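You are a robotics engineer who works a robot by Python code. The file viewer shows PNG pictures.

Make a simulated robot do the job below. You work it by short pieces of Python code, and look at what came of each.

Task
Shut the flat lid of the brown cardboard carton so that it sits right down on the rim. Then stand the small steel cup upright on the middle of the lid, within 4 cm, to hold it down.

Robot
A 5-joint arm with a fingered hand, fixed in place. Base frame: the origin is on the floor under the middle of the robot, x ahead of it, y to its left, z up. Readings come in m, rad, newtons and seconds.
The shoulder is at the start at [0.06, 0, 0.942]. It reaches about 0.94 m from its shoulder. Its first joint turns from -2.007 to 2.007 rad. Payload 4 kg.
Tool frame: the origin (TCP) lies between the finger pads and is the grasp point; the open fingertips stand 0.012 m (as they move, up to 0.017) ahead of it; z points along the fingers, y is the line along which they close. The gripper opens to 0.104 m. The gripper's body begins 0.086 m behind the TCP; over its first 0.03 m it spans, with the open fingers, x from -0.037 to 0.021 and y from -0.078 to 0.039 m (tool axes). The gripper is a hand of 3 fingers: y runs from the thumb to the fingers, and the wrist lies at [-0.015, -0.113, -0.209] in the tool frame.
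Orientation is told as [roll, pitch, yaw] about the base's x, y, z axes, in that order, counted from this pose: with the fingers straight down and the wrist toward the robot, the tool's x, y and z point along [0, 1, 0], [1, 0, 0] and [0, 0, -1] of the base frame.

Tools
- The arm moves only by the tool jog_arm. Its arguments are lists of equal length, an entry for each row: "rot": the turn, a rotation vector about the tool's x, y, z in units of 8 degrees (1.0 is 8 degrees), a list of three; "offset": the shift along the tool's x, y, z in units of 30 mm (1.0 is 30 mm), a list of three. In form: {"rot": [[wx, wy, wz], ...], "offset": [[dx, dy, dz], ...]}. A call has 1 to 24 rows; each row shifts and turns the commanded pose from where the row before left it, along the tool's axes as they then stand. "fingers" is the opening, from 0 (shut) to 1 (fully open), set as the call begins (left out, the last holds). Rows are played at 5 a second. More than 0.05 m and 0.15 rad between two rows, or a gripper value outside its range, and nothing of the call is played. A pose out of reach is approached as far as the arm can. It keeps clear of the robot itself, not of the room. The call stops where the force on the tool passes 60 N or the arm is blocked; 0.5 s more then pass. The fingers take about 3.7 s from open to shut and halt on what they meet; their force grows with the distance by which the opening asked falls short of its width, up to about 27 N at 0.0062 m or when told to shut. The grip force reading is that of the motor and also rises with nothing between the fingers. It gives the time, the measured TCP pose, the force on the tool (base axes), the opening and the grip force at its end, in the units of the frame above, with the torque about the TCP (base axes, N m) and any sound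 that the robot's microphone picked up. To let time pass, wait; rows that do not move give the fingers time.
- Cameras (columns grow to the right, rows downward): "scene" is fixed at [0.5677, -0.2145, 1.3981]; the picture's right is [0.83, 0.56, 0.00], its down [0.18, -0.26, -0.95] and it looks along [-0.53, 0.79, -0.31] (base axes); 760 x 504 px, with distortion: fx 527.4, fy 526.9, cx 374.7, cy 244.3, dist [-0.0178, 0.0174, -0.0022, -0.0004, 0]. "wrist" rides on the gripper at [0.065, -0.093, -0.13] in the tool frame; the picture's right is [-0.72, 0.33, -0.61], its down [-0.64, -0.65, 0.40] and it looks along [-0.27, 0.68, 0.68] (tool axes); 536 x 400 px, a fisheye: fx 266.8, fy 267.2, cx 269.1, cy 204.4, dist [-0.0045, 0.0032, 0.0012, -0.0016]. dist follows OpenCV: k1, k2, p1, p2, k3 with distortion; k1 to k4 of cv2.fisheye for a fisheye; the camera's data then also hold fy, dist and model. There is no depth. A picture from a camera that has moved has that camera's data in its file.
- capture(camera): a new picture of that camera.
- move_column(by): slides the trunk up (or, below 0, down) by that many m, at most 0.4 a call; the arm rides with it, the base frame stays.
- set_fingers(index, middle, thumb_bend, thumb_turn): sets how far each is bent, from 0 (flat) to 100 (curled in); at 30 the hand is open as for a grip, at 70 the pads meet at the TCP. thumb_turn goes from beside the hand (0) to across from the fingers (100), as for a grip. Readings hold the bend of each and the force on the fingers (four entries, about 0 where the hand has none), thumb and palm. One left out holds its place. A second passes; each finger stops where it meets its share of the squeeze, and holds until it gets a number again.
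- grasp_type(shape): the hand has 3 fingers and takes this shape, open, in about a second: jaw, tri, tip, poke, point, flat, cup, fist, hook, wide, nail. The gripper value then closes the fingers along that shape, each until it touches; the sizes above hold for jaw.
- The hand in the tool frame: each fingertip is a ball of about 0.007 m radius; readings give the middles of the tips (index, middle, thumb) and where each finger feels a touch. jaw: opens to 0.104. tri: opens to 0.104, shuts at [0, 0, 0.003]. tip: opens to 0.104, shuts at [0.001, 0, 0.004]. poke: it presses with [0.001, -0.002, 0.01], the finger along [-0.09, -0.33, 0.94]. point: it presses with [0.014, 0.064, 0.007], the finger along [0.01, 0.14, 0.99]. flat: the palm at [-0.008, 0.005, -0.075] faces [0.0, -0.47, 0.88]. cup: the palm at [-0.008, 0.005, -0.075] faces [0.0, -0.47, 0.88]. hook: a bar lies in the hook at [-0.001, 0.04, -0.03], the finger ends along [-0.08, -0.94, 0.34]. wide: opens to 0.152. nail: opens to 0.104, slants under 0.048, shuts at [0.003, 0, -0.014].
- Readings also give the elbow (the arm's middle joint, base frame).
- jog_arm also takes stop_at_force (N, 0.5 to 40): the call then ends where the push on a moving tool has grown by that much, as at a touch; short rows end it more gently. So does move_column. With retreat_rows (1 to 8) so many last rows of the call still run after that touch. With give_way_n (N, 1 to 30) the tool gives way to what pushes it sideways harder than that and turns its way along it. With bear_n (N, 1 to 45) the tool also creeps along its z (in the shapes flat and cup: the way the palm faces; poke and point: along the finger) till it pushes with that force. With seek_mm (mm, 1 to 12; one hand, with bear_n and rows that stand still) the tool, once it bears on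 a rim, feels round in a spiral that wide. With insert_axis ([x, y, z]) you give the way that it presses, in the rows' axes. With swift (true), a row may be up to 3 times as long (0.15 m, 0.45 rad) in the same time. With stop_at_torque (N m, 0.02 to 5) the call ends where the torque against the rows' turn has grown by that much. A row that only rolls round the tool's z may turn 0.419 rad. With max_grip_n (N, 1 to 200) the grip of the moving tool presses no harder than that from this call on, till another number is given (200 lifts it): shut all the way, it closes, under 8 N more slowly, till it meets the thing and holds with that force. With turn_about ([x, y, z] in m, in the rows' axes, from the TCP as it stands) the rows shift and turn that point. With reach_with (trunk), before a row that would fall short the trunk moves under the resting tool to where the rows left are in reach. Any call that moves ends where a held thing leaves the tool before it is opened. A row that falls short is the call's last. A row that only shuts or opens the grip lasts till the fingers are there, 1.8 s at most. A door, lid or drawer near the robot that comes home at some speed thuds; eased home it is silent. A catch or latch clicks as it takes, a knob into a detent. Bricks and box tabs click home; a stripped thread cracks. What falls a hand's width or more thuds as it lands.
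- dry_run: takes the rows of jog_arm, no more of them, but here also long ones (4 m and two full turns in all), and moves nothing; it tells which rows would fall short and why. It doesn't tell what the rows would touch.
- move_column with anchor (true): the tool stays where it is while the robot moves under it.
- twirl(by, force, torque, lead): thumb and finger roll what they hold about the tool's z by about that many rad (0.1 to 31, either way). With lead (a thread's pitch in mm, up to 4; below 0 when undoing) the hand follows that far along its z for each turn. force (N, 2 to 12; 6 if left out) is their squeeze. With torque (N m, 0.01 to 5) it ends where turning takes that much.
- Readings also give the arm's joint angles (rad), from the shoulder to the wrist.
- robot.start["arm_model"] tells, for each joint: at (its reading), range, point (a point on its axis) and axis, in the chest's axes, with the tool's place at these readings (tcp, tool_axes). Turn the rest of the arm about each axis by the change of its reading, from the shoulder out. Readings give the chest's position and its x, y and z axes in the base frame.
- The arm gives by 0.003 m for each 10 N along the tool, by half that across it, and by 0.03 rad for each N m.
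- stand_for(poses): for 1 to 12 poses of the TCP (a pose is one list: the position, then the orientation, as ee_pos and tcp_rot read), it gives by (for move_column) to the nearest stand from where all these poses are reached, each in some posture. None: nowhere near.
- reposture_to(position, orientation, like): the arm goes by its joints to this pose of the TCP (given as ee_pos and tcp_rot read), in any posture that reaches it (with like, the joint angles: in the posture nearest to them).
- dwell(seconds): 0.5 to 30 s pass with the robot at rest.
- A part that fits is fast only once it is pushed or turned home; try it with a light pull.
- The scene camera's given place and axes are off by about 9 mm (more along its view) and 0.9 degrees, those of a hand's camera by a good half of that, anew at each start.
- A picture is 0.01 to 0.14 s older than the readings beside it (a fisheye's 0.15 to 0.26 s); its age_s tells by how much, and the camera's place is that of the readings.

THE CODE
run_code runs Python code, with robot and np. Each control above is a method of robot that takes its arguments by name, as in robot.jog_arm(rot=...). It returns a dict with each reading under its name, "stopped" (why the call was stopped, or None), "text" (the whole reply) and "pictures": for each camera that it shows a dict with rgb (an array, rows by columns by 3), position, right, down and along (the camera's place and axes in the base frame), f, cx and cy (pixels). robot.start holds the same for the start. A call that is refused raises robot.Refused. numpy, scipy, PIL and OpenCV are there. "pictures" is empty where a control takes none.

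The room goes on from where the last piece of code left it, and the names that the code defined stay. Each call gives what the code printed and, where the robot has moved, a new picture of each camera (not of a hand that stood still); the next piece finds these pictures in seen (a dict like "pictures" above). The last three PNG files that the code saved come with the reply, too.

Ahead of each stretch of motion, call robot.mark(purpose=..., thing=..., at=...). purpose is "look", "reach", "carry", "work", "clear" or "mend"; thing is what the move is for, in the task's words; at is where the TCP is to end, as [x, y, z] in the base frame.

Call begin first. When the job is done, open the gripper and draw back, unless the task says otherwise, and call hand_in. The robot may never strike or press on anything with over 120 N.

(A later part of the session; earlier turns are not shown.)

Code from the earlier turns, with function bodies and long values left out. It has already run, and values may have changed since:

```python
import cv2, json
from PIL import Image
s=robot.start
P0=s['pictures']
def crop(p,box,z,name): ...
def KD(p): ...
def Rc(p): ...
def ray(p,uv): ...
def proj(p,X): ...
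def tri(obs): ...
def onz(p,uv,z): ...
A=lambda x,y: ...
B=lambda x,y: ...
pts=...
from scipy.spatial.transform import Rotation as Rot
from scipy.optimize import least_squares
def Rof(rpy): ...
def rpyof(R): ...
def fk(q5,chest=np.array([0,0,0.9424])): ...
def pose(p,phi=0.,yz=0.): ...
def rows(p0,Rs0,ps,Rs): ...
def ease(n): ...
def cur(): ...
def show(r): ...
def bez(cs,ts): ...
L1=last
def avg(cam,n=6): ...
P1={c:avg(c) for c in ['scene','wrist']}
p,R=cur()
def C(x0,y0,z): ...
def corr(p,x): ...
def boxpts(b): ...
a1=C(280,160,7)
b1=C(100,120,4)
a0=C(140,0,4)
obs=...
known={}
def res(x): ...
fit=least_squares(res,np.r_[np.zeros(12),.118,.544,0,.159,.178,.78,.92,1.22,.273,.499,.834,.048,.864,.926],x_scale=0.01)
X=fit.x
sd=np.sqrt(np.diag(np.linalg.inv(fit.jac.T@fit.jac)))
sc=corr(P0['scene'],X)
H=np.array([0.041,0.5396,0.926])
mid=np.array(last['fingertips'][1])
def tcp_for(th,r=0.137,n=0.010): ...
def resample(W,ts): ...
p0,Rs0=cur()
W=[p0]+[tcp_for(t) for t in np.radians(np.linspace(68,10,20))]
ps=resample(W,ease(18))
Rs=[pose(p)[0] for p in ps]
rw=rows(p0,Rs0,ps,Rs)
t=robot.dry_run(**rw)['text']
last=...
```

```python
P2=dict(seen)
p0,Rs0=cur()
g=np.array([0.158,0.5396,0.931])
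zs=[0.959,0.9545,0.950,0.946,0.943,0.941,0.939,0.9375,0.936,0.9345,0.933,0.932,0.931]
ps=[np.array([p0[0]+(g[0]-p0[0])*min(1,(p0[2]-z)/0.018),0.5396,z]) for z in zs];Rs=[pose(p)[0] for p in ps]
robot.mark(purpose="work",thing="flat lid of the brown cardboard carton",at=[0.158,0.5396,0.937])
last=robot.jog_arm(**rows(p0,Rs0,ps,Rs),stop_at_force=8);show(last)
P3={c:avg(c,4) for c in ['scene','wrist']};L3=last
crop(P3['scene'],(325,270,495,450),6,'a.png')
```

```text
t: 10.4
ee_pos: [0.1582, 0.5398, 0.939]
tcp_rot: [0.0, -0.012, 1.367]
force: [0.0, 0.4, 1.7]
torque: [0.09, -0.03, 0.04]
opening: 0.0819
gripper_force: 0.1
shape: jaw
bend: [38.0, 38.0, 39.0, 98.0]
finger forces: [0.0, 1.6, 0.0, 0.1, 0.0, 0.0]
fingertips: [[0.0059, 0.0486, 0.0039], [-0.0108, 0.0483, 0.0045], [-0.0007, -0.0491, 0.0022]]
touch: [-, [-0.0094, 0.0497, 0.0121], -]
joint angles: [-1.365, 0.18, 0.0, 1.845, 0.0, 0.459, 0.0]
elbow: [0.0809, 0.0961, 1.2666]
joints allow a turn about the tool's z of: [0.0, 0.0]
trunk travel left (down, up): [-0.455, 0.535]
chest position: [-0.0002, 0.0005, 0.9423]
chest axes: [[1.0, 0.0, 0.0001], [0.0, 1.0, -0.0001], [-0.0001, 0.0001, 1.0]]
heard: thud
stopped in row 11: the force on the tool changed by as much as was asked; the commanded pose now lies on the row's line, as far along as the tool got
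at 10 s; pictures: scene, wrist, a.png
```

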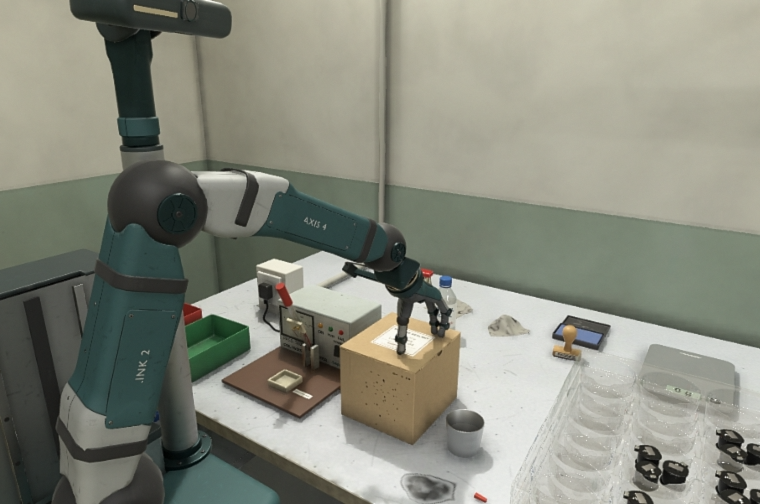

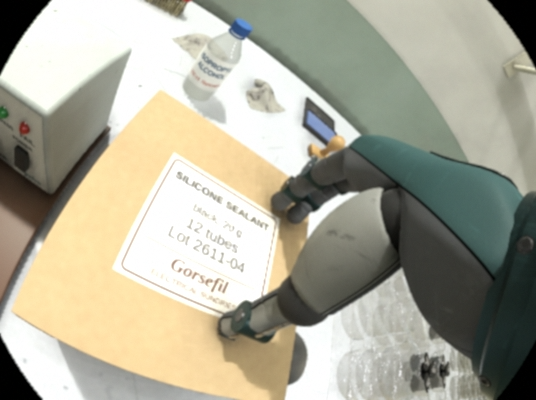

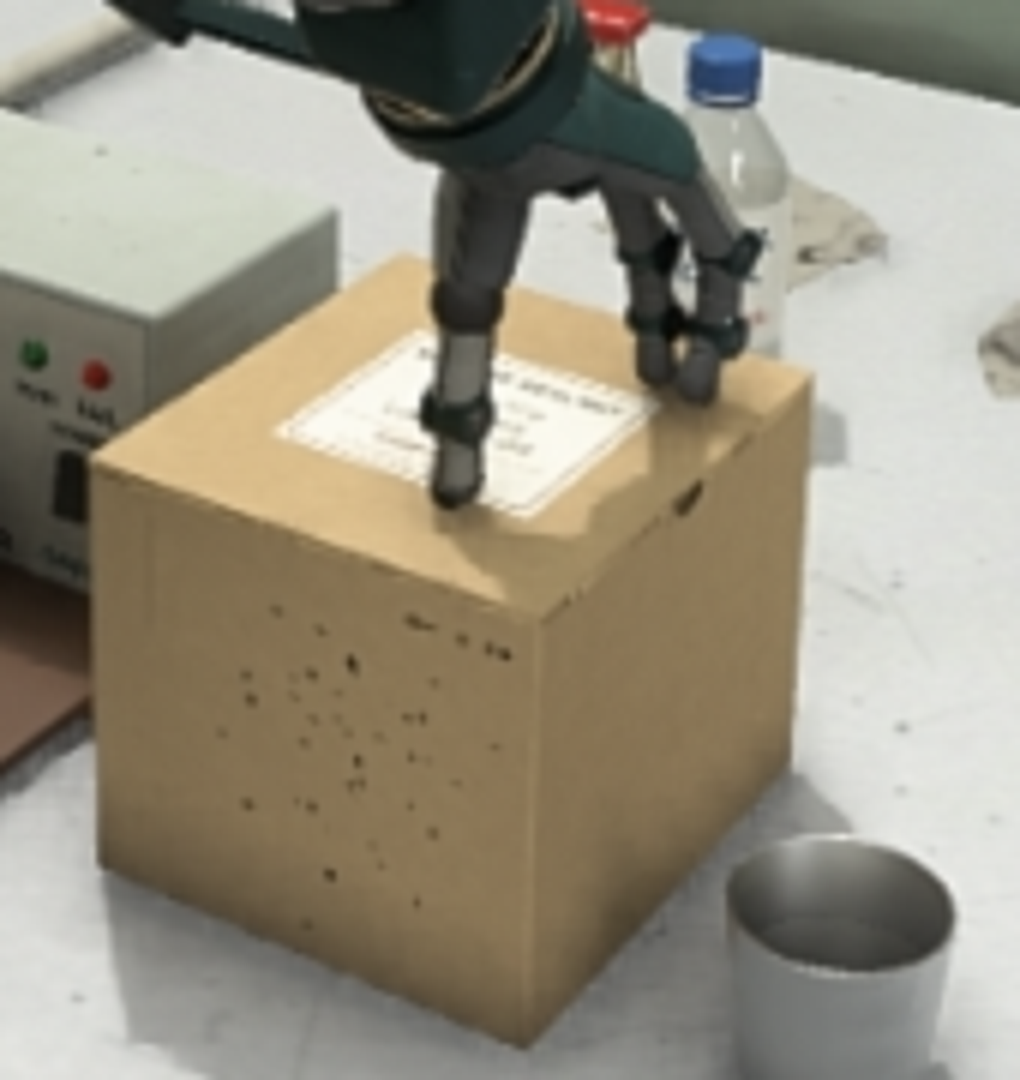

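```python
c12=C(430,395,12);sc=corr(P1['scene'],X)
rim=[(196,285),(215,230),(290,188),(410,171),(520,192),(610,245),(654,330),(625,395),(550,438),(430,449),(320,428),(235,375)]
bot=[(222,660),(270,705),(340,738),(420,750),(500,738),(570,695)]
w0=corr(P0['wrist'],X);rimw=[(745,874),(800,895),(826,960),(805,1020),(755,1040),(700,1015),(671,950),(692,895)]
def rc(x):
    cx,cy,zt,rt,rb=x
    return [np.hypot(*(onz(sc,c12(*u),zt)[:2]-[cx,cy]))-rt for u in rim]+[np.hypot(*(onz(sc,c12(*u),X[17])[:2]-[cx,cy]))-rb for u in bot]+[np.hypot(*(onz(w0,B(*u),zt)[:2]-[cx,cy]))-rt for u in rimw]
f=least_squares(rc,[.274,.499,.836,.032,.028]);print(f.x,np.abs(f.fun).max());cup=f.x
lo=np.array([0.041,0.452,0.78]);hi=np.array([0.2,0.627,0.928])
def dbox(P): return np.linalg.norm(np.maximum(np.maximum(lo-P,P-hi),0))
parts={'cam':([0.068,-0.100,-0.137],0.022),'thumb':([0,-0.06,0],0.01),'thumb2':([0.005,-0.06,-0.06],0.016),'thumb3':([0.005,-0.05,-0.1],0.02),'idx':([0.006,0.06,0],0.01),'idx2':([0.012,0.06,-0.045],0.013),'knk':([0.008,0.03,-0.095],0.018),'wr':([-0.015,-0.07,-0.15],0.045)}
for phi in [0,0.2,0.3,0.4,0.5]:
    g=np.array([cup[0],cup[1],0.818]);R,q,c=pose(g,phi)
    print(phi,rpyof(R),q,{k:round(dbox(g+R@np.array(o))-r,3) for k,(o,r) in parts.items()},g+R@np.array(parts['cam'][0]))
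```

```text
[0.274  0.4971 0.837  0.033  0.0271] 0.003069332284357386
0 [0.0001 0.     1.1364] [-1.1364  0.3419  2.0078  0.1463  0.    ] {'cam': np.float64(0.01), 'thumb': np.float64(0.04), 'thumb2': np.float64(0.029), 'thumb3': np.float64(0.028), 'idx': np.float64(0.084), 'idx2': np.float64(0.075), 'knk': np.float64(0.061), 'wr': np.float64(0.03)} [0.1702 0.435  0.955 ]
0.2 [ 0.1215 -0.      0.9647] [-1.124   0.3361  2.0288  0.1213  0.2   ] {'cam': np.float64(0.013), 'thumb': np.float64(0.03), 'thumb2': np.float64(0.026), 'thumb3': np.float64(0.031), 'idx': np.float64(0.093), 'idx2': np.float64(0.09), 'knk': np.float64(0.076), 'wr': np.float64(0.033)} [0.1752 0.4439 0.9622]
0.3 [ 0.1841 -0.      0.8801] [-1.1183  0.3313  2.0469  0.0957  0.3   ] {'cam': np.float64(0.016), 'thumb': np.float64(0.026), 'thumb2': np.float64(0.025), 'thumb3': np.float64(0.033), 'idx': np.float64(0.098), 'idx2': np.float64(0.096), 'knk': np.float64(0.082), 'wr': np.float64(0.035)} [0.1781 0.4466 0.9651]
0.4 [0.2492 0.     0.7969] [-1.1132  0.3257  2.0698  0.0604  0.4   ] {'cam': np.float64(0.018), 'thumb': np.float64(0.022), 'thumb2': np.float64(0.023), 'thumb3': np.float64(0.033), 'idx': np.float64(0.102), 'idx2': np.float64(0.103), 'knk': np.float64(0.088), 'wr': np.float64(0.036)} [0.1811 0.448  0.9675]
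0.5 [0.3177 0.     0.7156] [-1.1085  0.3199  2.0976  0.0147  0.5   ] {'cam': np.float64(0.02), 'thumb': np.float64(0.019), 'thumb2': np.float64(0.022), 'thumb3': np.float64(0.034), 'idx': np.float64(0.106), 'idx2': np.float64(0.108), 'knk': np.float64(0.093), 'wr': np.float64(0.037)} [0.1842 0.4479 0.9694]
at 10 s; pictures: none, as the robot has not moved
```

```python
PHI=0.3
p0,Rs0=cur()
pre=np.array([cup[0],cup[1],0.885])
W=bez([p0,[0.158,0.5396,0.995],[0.275,0.497,1.0],[0.278,0.497,0.96],pre],np.linspace(0,1,60))
ts=ease(14);ps=resample(W,ts);Rs=[pose(p,PHI*np.clip((t-0.05)/0.8,0,1))[0] for p,t in zip(ps,ts)]
for p,R in zip(ps,Rs): print(p,min((round(dbox(p+R@np.array(o))-r,3),k) for k,(o,r) in parts.items()))
rw=rows(p0,Rs0,ps,Rs);t=robot.dry_run(**rw)['text'];print(t)
if t.startswith('every'):
    robot.mark(purpose="reach",thing="small steel cup",at=[cup[0],cup[1],0.818])
    last=robot.jog_arm(**rw,fingers=0.9);show(last)
    P4={c:avg(c,4) for c in ['scene','wrist']};L4=last
    crop(P4['scene'],(325,270,515,470),5,'a.png');crop(P4['wrist'],(150,150,380,380),4,'b.png')
```

```text
[0.159  0.5395 0.9464] (np.float64(0.008), 'idx')
[0.1631 0.5379 0.9566] (np.float64(0.019), 'idx')
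[0.1722 0.5346 0.9669] (np.float64(0.029), 'idx')
[0.1858 0.5296 0.975 ] (np.float64(0.037), 'idx')
[0.2026 0.5235 0.98  ] (np.float64(0.042), 'thumb')
[0.2211 0.5168 0.9812] (np.float64(0.043), 'thumb')
[0.2399 0.5101 0.9775] (np.float64(0.041), 'thumb')
[0.2565 0.5041 0.9676] (np.float64(0.036), 'thumb')
[0.2677 0.5    0.952 ] (np.float64(0.03), 'thumb')
[0.273  0.4981 0.9344] (np.float64(0.027), 'thumb')
[0.2746 0.4973 0.9178] (np.float64(0.026), 'thumb')
[0.2747 0.4971 0.9036] (np.float64(0.026), 'thumb')
[0.2744 0.4971 0.8925] (np.float64(0.026), 'thumb')
[0.274  0.4971 0.885 ] (np.float64(0.026), 'thumb')
every row is in reach
fingertips at the last pose, as now bent (base frame): [[0.299, 0.538, 0.881], [0.312, 0.527, 0.878], [0.241, 0.459, 0.882]]
t: 13.5
ee_pos: [0.274, 0.4956, 0.8857]
tcp_rot: [0.185, 0.009, 0.873]
force: [-0.4, -0.4, -0.4]
torque: [-0.03, 0.0, -0.01]
opening: 0.0936
gripper_force: 0.1
shape: jaw
bend: [34.0, 34.0, 34.0, 98.0]
finger forces: [0.0, 0.0, 0.0, 0.0, 0.1, 0.0]
fingertips: [[0.0064, 0.0548, 0.0039], [-0.0113, 0.0537, 0.0038], [-0.0004, -0.0543, 0.0033]]
joint angles: [-1.117, 0.215, 0.0, 1.981, 0.0, 0.288, 0.305]
elbow: [0.1075, 0.0986, 1.2637]
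joints allow a turn about the tool's z of: [0.0, 0.0]
trunk travel left (down, up): [-0.455, 0.535]
chest position: [-0.0001, 0.0006, 0.9424]
chest axes: [[1.0, 0.0, 0.0], [0.0, 1.0, -0.0002], [0.0, 0.0002, 1.0]]
at 14 s; pictures: scene, wrist, a.png, b.png
```

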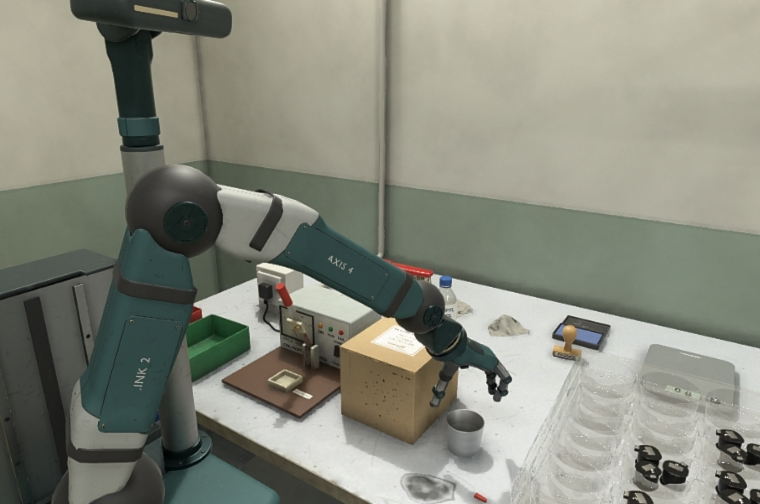

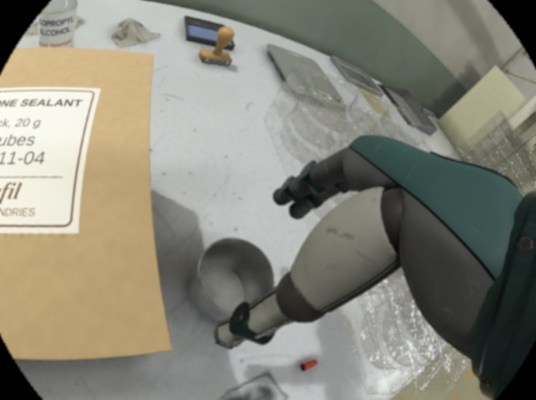

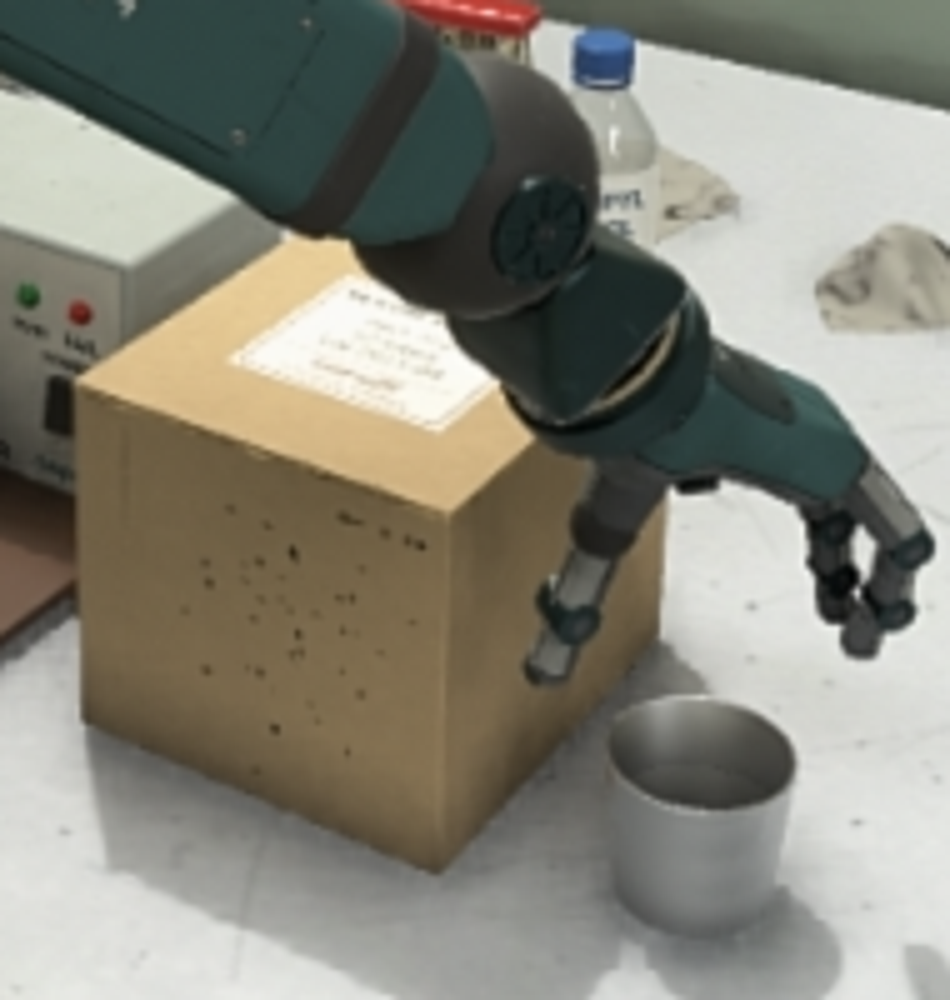

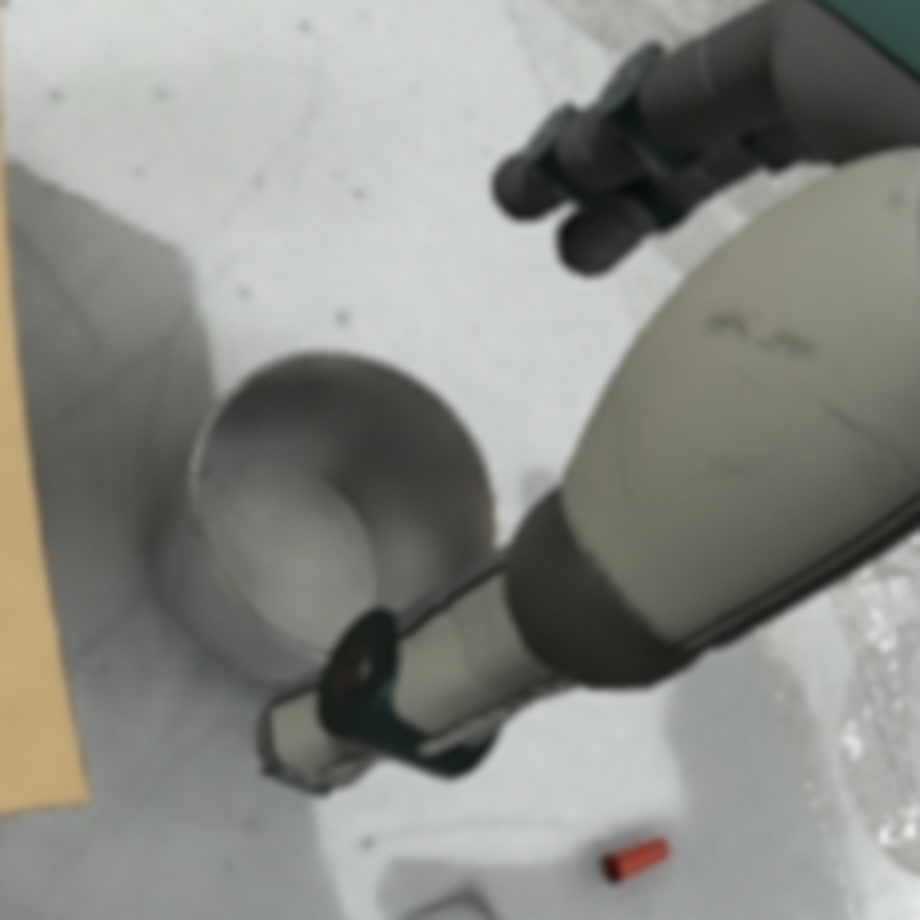

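```python
w4=corr(P4['wrist'],X);b4=C(150,150,4)
rim4=[(325,351),(410,377),(470,440),(496,530),(250,372),(205,430),(193,490),(213,555),(260,618),(315,652)]
def rc2(x):
    cx,cy,zt,rt=x
    return [np.hypot(*(onz(sc,c12(*u),zt)[:2]-[cx,cy]))-rt for u in rim]+[2*(np.hypot(*(onz(w4,b4(*u),zt)[:2]-[cx,cy]))-rt) for u in rim4]
f=least_squares(rc2,cup[:4]);print(f.x,np.abs(f.fun).max());cup2=f.x
print(least_squares(lambda x:[np.hypot(*(onz(w4,b4(*u),0.837)[:2]-x[:2]))-x[2] for u in rim4],[.27,.5,.03]).x)
print(onz(w4,b4(89,801),0.927),onz(w4,(153,54),0.927))
p,R=cur();a5=C(325,270,5)
print(proj(sc,[p+R@np.array(t) for t in last['fingertips']]),a5(858,640),a5(547,667))
```

```text
[0.2735 0.4968 0.8369 0.0317] 0.0027417026435516897
[0.2732 0.4965 0.0314]
[0.1994 0.4495 0.927 ] [0.199  0.6249 0.927 ]
[[492.7494 390.6087]
 [496.8917 397.9426]
 [435.4434 402.8635]] (496.2, 397.6) (434.0, 403.0)
at 14 s; pictures: none, as the robot has not moved
```

```python
p0,Rs0=cur();cc=np.array([0.2734,0.4967,0.815])
g=cc-pose(cc,PHI)[0]@np.array([-0.0012,0,0.003]);print(g)
ps=[p0+(g-p0)*t for t in ease(7)];Rs=[pose(p,PHI)[0] for p in ps]
rw=rows(p0,Rs0,ps,Rs);t=robot.dry_run(**rw)['text'];print(t)
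if t.startswith('every'):
    robot.mark(purpose="reach",thing="small steel cup",at=g.tolist())
    last=robot.jog_arm(**rw);show(last)
    if not last['stopped'] and np.linalg.norm(last['force'])<2 and np.linalg.norm(cur()[0]-g)<0.004:
        last=robot.jog_arm(rot=[[0,0,0]]*2,offset=[[0,0,0]]*2,fingers=0,max_grip_n=12);show(last)
    P5={c:avg(c,3) for c in ['scene','wrist']};L5=last
    crop(P5['scene'],(325,270,515,470),5,'a.png')
```

```text
[0.2729 0.4971 0.8182]
every row is in reach
fingertips at the last pose, as now bent (base frame): [[0.301, 0.543, 0.814], [0.314, 0.533, 0.811], [0.237, 0.455, 0.814]]
t: 15.4
ee_pos: [0.2715, 0.4973, 0.8171]
tcp_rot: [0.186, 0.004, 0.88]
force: [0.5, 1.1, -0.2]
torque: [-0.02, 0.0, 0.01]
opening: 0.0936
gripper_force: 0.1
shape: jaw
bend: [34.0, 34.0, 34.0, 98.0]
finger forces: [0.1, 0.0, 0.0, 0.0, 0.1, 0.0]
fingertips: [[0.0064, 0.0548, 0.0039], [-0.0113, 0.0537, 0.0038], [-0.0004, -0.0543, 0.0033]]
joint angles: [-1.122, 0.328, 0.0, 2.051, 0.0, 0.096, 0.305]
elbow: [0.1234, 0.1316, 1.2514]
joints allow a turn about the tool's z of: [0.0, 0.0]
trunk travel left (down, up): [-0.455, 0.535]
chest position: [-0.0001, 0.0006, 0.9424]
chest axes: [[1.0, 0.0, 0.0], [0.0, 1.0, -0.0002], [0.0, 0.0002, 1.0]]
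t: 17.6
ee_pos: [0.2715, 0.4973, 0.8169]
tcp_rot: [0.186, 0.004, 0.88]
force: [0.3, -0.6, 0.0]
mean force: [-0.1, 0.24, 0.06]
torque: [0.02, 0.06, 0.0]
opening: 0.0544
gripper_force: 12.3
shape: jaw
bend: [49.0, 49.0, 49.0, 100.0]
finger forces: [7.2, 3.9, 0.0, 0.0, 11.3, 0.1]
fingertips: [[0.0056, 0.0344, 0.0039], [-0.0117, 0.0335, 0.0042], [-0.0002, -0.0367, 0.0027]]
touch: [[0.0059, 0.0305, 0.0037], [-0.0087, 0.0296, 0.0038], [0.0012, -0.0311, 0.0029]]
joint angles: [-1.122, 0.328, 0.0, 2.051, 0.0, 0.096, 0.305]
elbow: [0.1234, 0.1316, 1.2514]
joints allow a turn about the tool's z of: [0.0, 0.0]
trunk travel left (down, up): [-0.455, 0.535]
chest position: [-0.0001, 0.0006, 0.9424]
chest axes: [[1.0, 0.0, 0.0], [0.0, 1.0, -0.0002], [0.0, 0.0002, 1.0]]
at 18 s; pictures: scene, wrist, a.png
```

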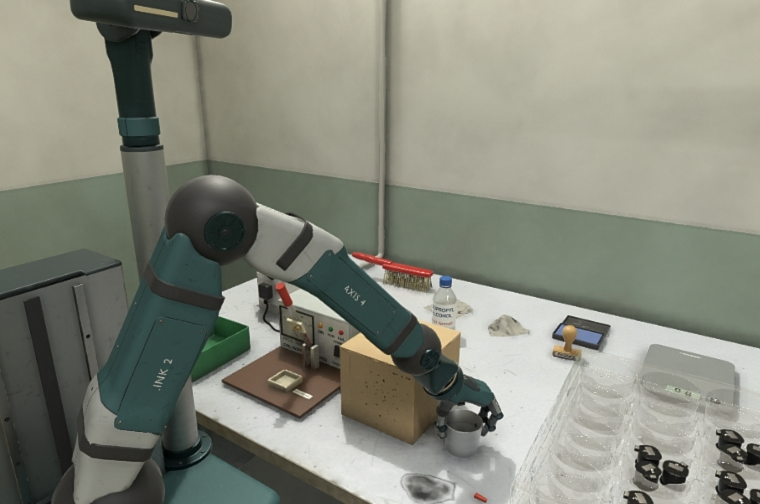

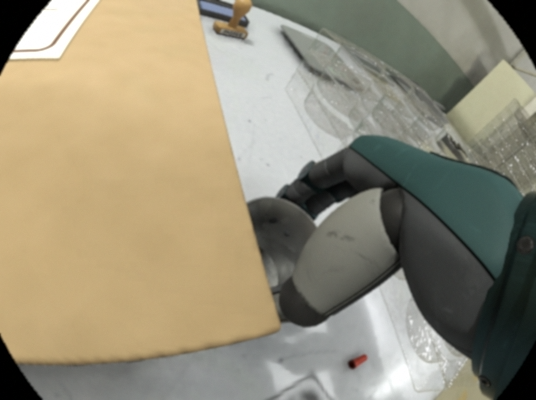

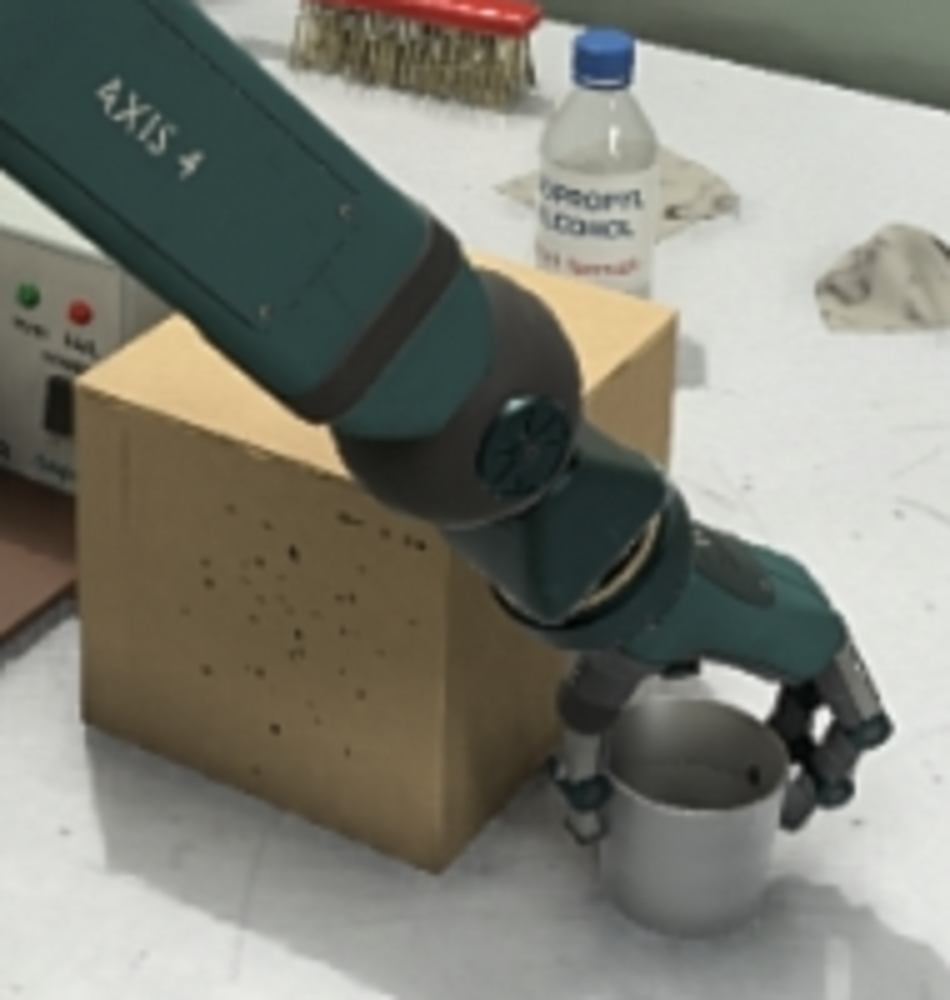

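```python
p0,Rs0=cur();pg,Rg=cur()
over=np.array([0.1195,0.5385,0.976])
W=bez([p0,[0.275,0.497,0.95],[0.28,0.497,1.02],[0.22,0.512,1.01],[0.125,0.537,1.025],over],np.linspace(0,1,80))
ps=resample(W,ease(18));Rs=[pose(p,PHI)[0] for p in ps]
for p,R in zip(ps,Rs): print(p,round(dbox(p+[-0.03,0,-0.035]),3),min((round(dbox(p+R@np.array(o))-r,3),k) for k,(o,r) in parts.items()))
rw=rows(p0,Rs0,ps,Rs);t=robot.dry_run(**rw)['text'];print(t)
if t.startswith('every') and min(dbox(p+[-0.03,0,-0.035]) for p in ps[:-2])>0.018:
    robot.mark(purpose="carry",thing="small steel cup",at=[0.1195,0.5385,0.962])
    last=robot.jog_arm(**rw);show(last)
    P6={c:avg(c,3) for c in ['scene','wrist']};L6=last
    p,R=cur();im=cv2.resize(P6['scene']['rgb'][250:400,325:475],None,fx=7,fy=7,interpolation=cv2.INTER_CUBIC)
    an=np.linspace(0,2*np.pi,30)
    for z,r in[(0.837,0.032),(0.782,0.027)]:
        Q=np.c_[0.2725+r*np.cos(an),0.4965+r*np.sin(an),z+0*an];Q=(Q-pg)@Rg@R.T+p
        for u in proj(sc,Q): cv2.circle(im,tuple(np.round((u-[325,250]+.5)*7-.5).astype(int).tolist()),2,(255,0,0),-1)
    Image.fromarray(im).save('a.png')
```

```text
[0.2717 0.4973 0.8252] 0.042 (np.float64(0.023), 'cam')
[0.272  0.4973 0.837 ] 0.042 (np.float64(0.023), 'thumb2')
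[0.2724 0.4973 0.8518] 0.042 (np.float64(0.023), 'thumb2')
[0.2727 0.4973 0.8693] 0.043 (np.float64(0.024), 'thumb2')
[0.2727 0.4974 0.889 ] 0.043 (np.float64(0.025), 'thumb')
[0.2721 0.4978 0.9104] 0.042 (np.float64(0.024), 'thumb')
[0.27   0.4985 0.9331] 0.04 (np.float64(0.023), 'thumb')
[0.2651 0.5    0.9561] 0.035 (np.float64(0.029), 'thumb')
[0.2551 0.5028 0.9778] 0.029 (np.float64(0.043), 'thumb')
[0.2386 0.5072 0.9945] 0.033 (np.float64(0.057), 'thumb')
[0.2178 0.5127 1.0042] 0.041 (np.float64(0.066), 'thumb')
[0.1962 0.5184 1.0083] 0.045 (np.float64(0.07), 'thumb')
[0.1755 0.5238 1.0087] 0.046 (np.float64(0.071), 'thumb')
[0.1566 0.5287 1.0063] 0.043 (np.float64(0.068), 'thumb')
[0.1405 0.533  1.0012] 0.038 (np.float64(0.063), 'thumb')
[0.1283 0.5362 0.9934] 0.03 (np.float64(0.055), 'thumb')
[0.1216 0.5379 0.984 ] 0.021 (np.float64(0.046), 'thumb')
[0.1195 0.5385 0.976 ] 0.013 (np.float64(0.038), 'thumb')
every row is in reach
fingertips at the last pose, as now bent (base frame): [[0.126, 0.572, 0.973], [0.142, 0.566, 0.97], [0.105, 0.505, 0.973]]
t: 21.6
ee_pos: [0.1177, 0.538, 0.9746]
tcp_rot: [0.184, 0.003, 1.179]
force: [-0.7, -0.8, -0.5]
torque: [0.01, 0.01, 0.01]
opening: 0.0546
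gripper_force: 12.2
shape: jaw
bend: [49.0, 49.0, 49.0, 100.0]
finger forces: [7.2, 4.2, 0.2, 0.1, 11.7, 0.0]
fingertips: [[0.0056, 0.0344, 0.0039], [-0.0117, 0.0335, 0.0042], [-0.0002, -0.0367, 0.0027]]
touch: [[0.0063, 0.0298, 0.0044], [-0.0092, 0.0293, 0.0043], [0.0016, -0.0311, 0.0032]]
joint angles: [-1.417, 0.112, 0.0, 1.838, 0.0, 0.527, 0.3]
elbow: [0.0691, 0.0718, 1.273]
joints allow a turn about the tool's z of: [0.0, 0.0]
trunk travel left (down, up): [-0.455, 0.535]
chest position: [-0.0001, 0.0006, 0.9424]
chest axes: [[1.0, 0.0, 0.0], [0.0, 1.0, -0.0002], [0.0, 0.0002, 1.0]]
at 22 s; pictures: scene, wrist, a.png
```

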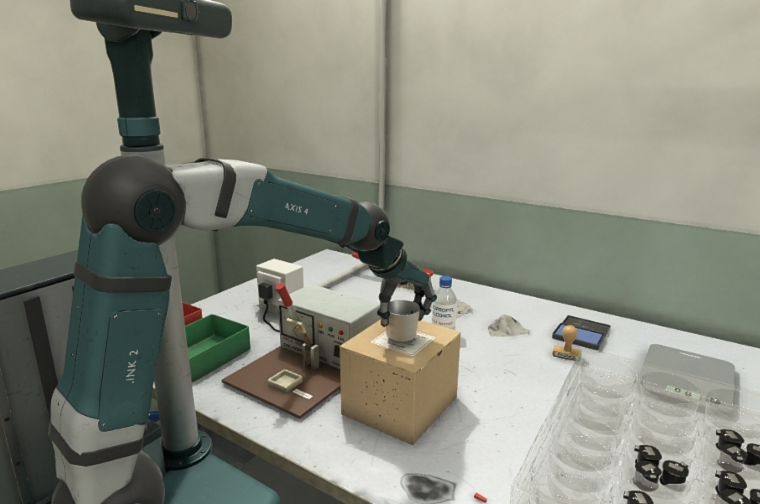

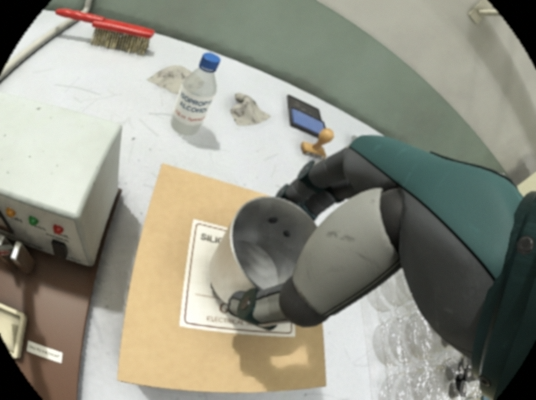

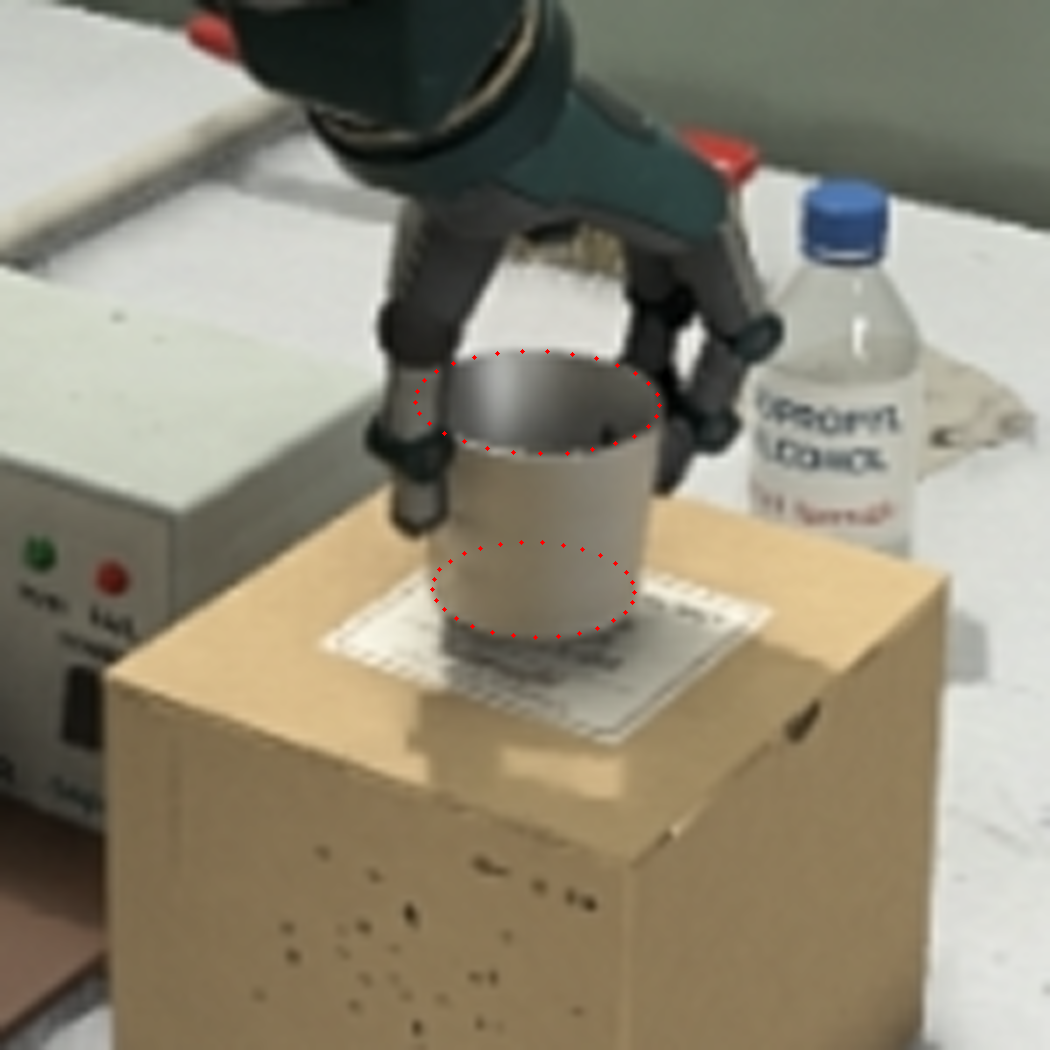

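```python
p0,Rs0=cur()
zs=[0.971,0.968,0.9655,0.964,0.9628,0.9616,0.9604,0.9592,0.958,0.957,0.956]
ps=[np.array([p0[0]+0.001*min(1,(i+1)/3),p0[1],z]) for i,z in enumerate(zs)];Rs=[Rs0]*len(ps)
robot.mark(purpose="carry",thing="small steel cup",at=[0.119,0.538,0.962])
last=robot.jog_arm(**rows(p0,Rs0,ps,Rs),stop_at_force=3);show(last)
crop(avg('scene',3),(325,250,475,400),7,'a.png')
```

```text
t: 23.5
ee_pos: [0.12, 0.5379, 0.9645]
tcp_rot: [0.184, 0.003, 1.177]
force: [0.3, 0.1, 0.8]
torque: [-0.03, 0.0, -0.02]
opening: 0.0541
gripper_force: 12.8
shape: jaw
bend: [49.0, 50.0, 49.0, 99.0]
finger forces: [7.3, 4.7, 0.1, 0.0, 11.7, 0.0]
fingertips: [[0.0056, 0.0344, 0.0039], [-0.0117, 0.0335, 0.0042], [0.0021, -0.036, 0.0035]]
touch: [[0.0058, 0.029, 0.0042], [-0.0082, 0.0285, 0.0044], [0.0014, -0.0311, 0.0025]]
joint angles: [-1.414, 0.12, 0.0, 1.859, 0.0, 0.496, 0.298]
elbow: [0.0721, 0.0756, 1.273]
joints allow a turn about the tool's z of: [0.0, 0.0]
trunk travel left (down, up): [-0.455, 0.535]
chest position: [-0.0001, 0.0006, 0.9424]
chest axes: [[1.0, 0.0, 0.0], [0.0, 1.0, -0.0002], [0.0, 0.0002, 1.0]]
stopped in row 7: the force on the tool changed by as much as was asked; the commanded pose now lies on the row's line, as far along as the tool got
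at 24 s; pictures: scene, wrist, a.png
```

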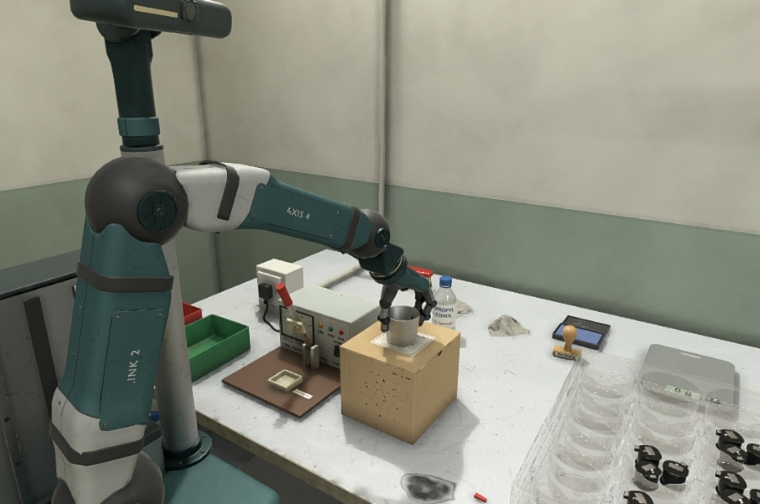

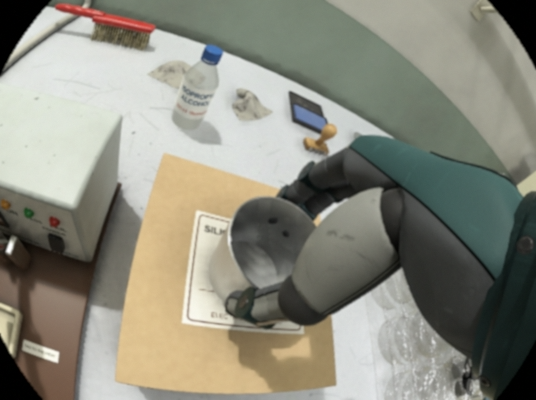

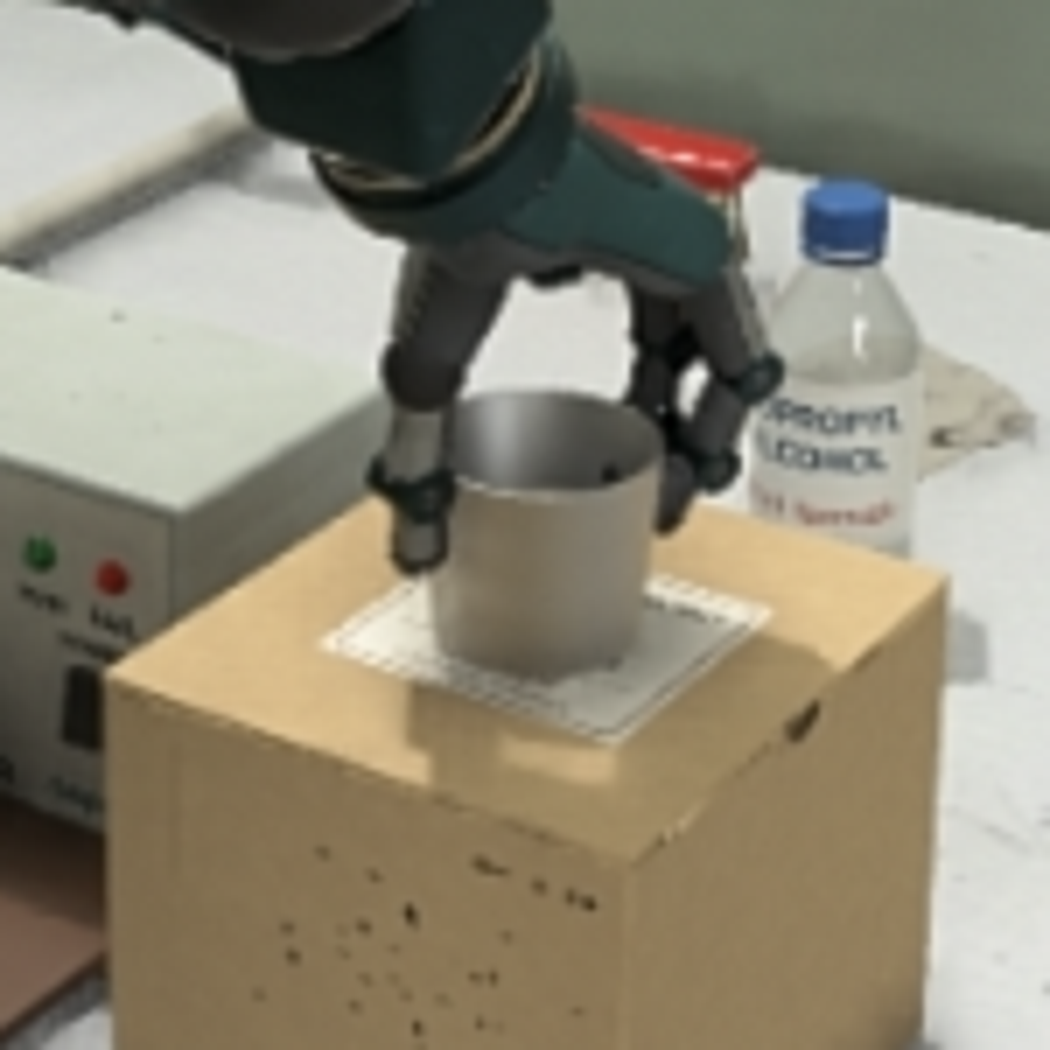

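```python
p0,Rs0=cur();end=np.array([0.125,0.495,1.10])
ps=resample(bez([p0,p0+[0,0,0.07],p0+[0,0,0.10],end],np.linspace(0,1,40)),ease(9));Rs=[pose(p,PHI)[0] for p in ps]
rw=rows(p0,Rs0,ps,Rs);t=robot.dry_run(**rw)['text'];print(t)
if t.startswith('every'):
    robot.mark(purpose="clear",thing="small steel cup",at=end.tolist())
    last=robot.jog_arm(rot=[[0,0,0]],offset=[[0,0,0]],fingers=1.0);show(last)
    if last['opening']>0.085:
        last=robot.jog_arm(**rw);show(last)
P7={c:avg(c,4) for c in ['scene','wrist']}
crop(P7['scene'],(325,280,475,450),7,'a.png');crop(P7['wrist'],(100,150,330,380),4,'b.png')
```

```text
every row is in reach
fingertips at the last pose, as now bent (base frame): [[0.133, 0.528, 1.097], [0.148, 0.522, 1.094], [0.108, 0.463, 1.097]]
t: 25.1
ee_pos: [0.12, 0.538, 0.9643]
tcp_rot: [0.184, 0.001, 1.177]
force: [-0.1, 0.1, 0.1]
mean force: [0.22, 0.07, 0.2]
torque: [-0.02, -0.03, 0.06]
opening: 0.0984
gripper_force: 0.1
shape: jaw
bend: [30.0, 30.0, 34.0, 97.0]
finger forces: [0.0, 0.1, 0.1, 0.0, 0.0, 0.0]
fingertips: [[0.0056, 0.0589, 0.0033], [-0.011, 0.0595, 0.0041], [0.0003, -0.0595, 0.0011]]
joint angles: [-1.414, 0.12, 0.0, 1.861, 0.0, 0.494, 0.298]
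elbow: [0.0721, 0.0756, 1.273]
joints allow a turn about the tool's z of: [0.0, 0.0]
trunk travel left (down, up): [-0.455, 0.535]
chest position: [-0.0001, 0.0006, 0.9424]
chest axes: [[1.0, 0.0, 0.0], [0.0, 1.0, -0.0002], [0.0, 0.0002, 1.0]]
t: 27.3
ee_pos: [0.1232, 0.4941, 1.0988]
tcp_rot: [0.184, -0.004, 1.154]
force: [0.2, -1.1, 0.1]
torque: [-0.01, -0.02, 0.01]
opening: 0.0985
gripper_force: 0.1
shape: jaw
bend: [30.0, 30.0, 34.0, 97.0]
finger forces: [0.0, 0.0, 0.1, 0.0, 0.1, 0.0]
fingertips: [[0.0056, 0.0589, 0.0033], [-0.011, 0.0595, 0.0041], [0.0003, -0.0595, 0.0011]]
joint angles: [-1.393, -0.056, 0.0, 1.679, 0.0, 0.848, 0.297]
elbow: [0.0627, 0.0178, 1.2828]
joints allow a turn about the tool's z of: [0.0, 0.0]
trunk travel left (down, up): [-0.455, 0.535]
chest position: [-0.0001, 0.0005, 0.9424]
chest axes: [[1.0, 0.0, 0.0], [0.0, 1.0, -0.0001], [0.0, 0.0001, 1.0]]
at 27 s; pictures: scene, wrist, a.png, b.png
```

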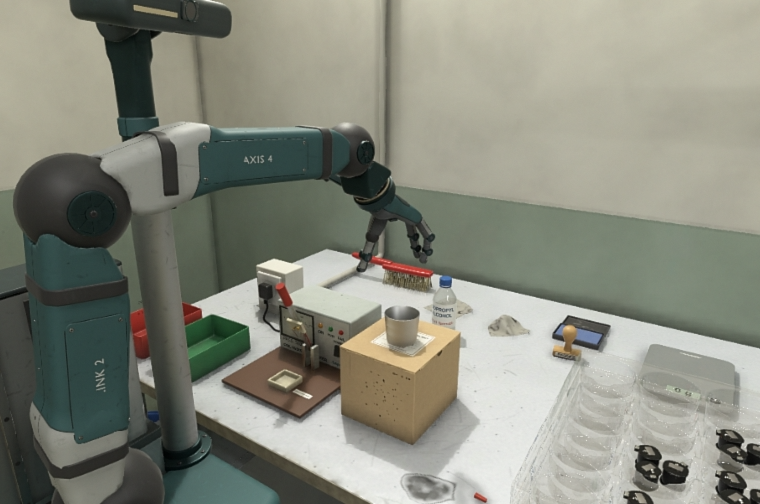

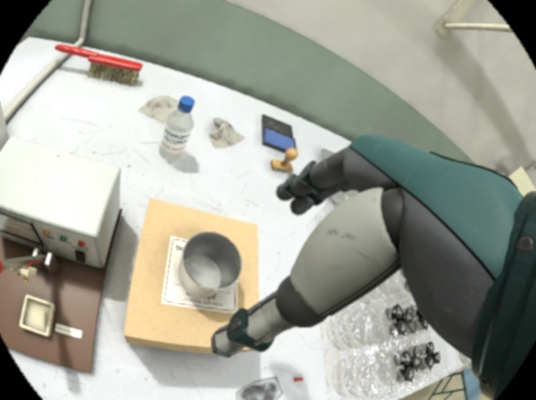

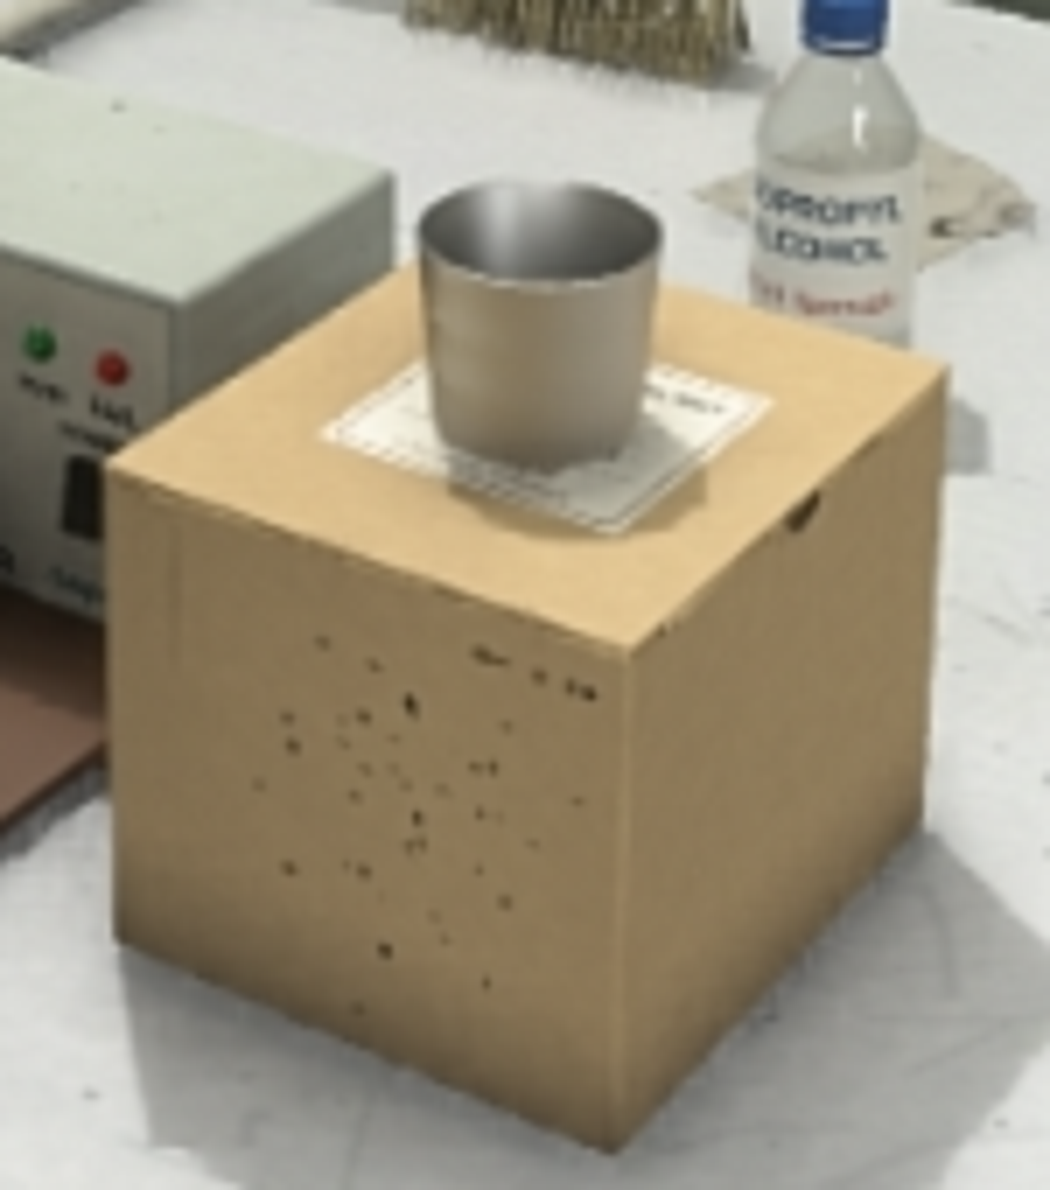

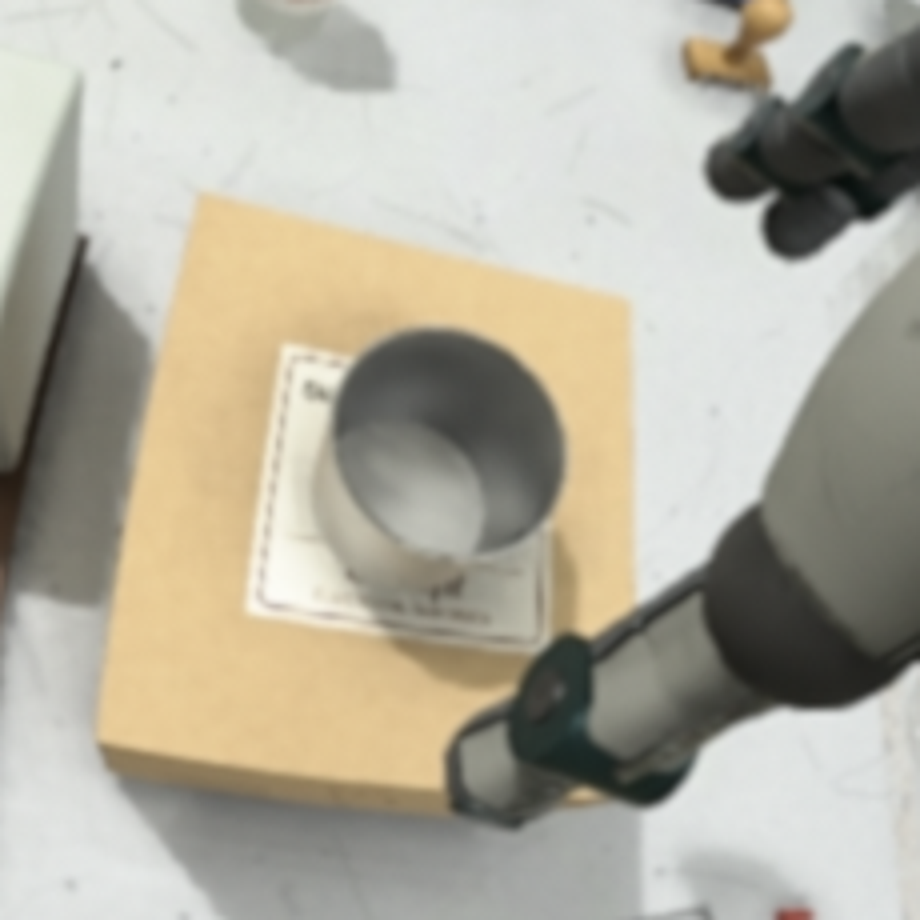

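```python
a7=C(325,280,7);b7=C(100,150,4);w7=corr(P7['wrist'],X)
c=tri([(sc,a7(541,231)),(w7,b7(448,441))])[0]
k1=tri([(sc,a7(106,464)),(w7,b7(97,742))])[0];k2=tri([(sc,a7(948,366)),(w7,b7(631,299))])[0]
print(c,k1,k2,np.linalg.norm((c-(k1+k2)/2)[:2]))
```

```text
[0.1218 0.534  0.9849] [0.0432 0.4479 0.9309] [0.2004 0.625  0.9308] 0.002390003989356338
at 27 s; pictures: none, as the robot has not moved
```

Request:
hand_in()

```text
Handed in.
```

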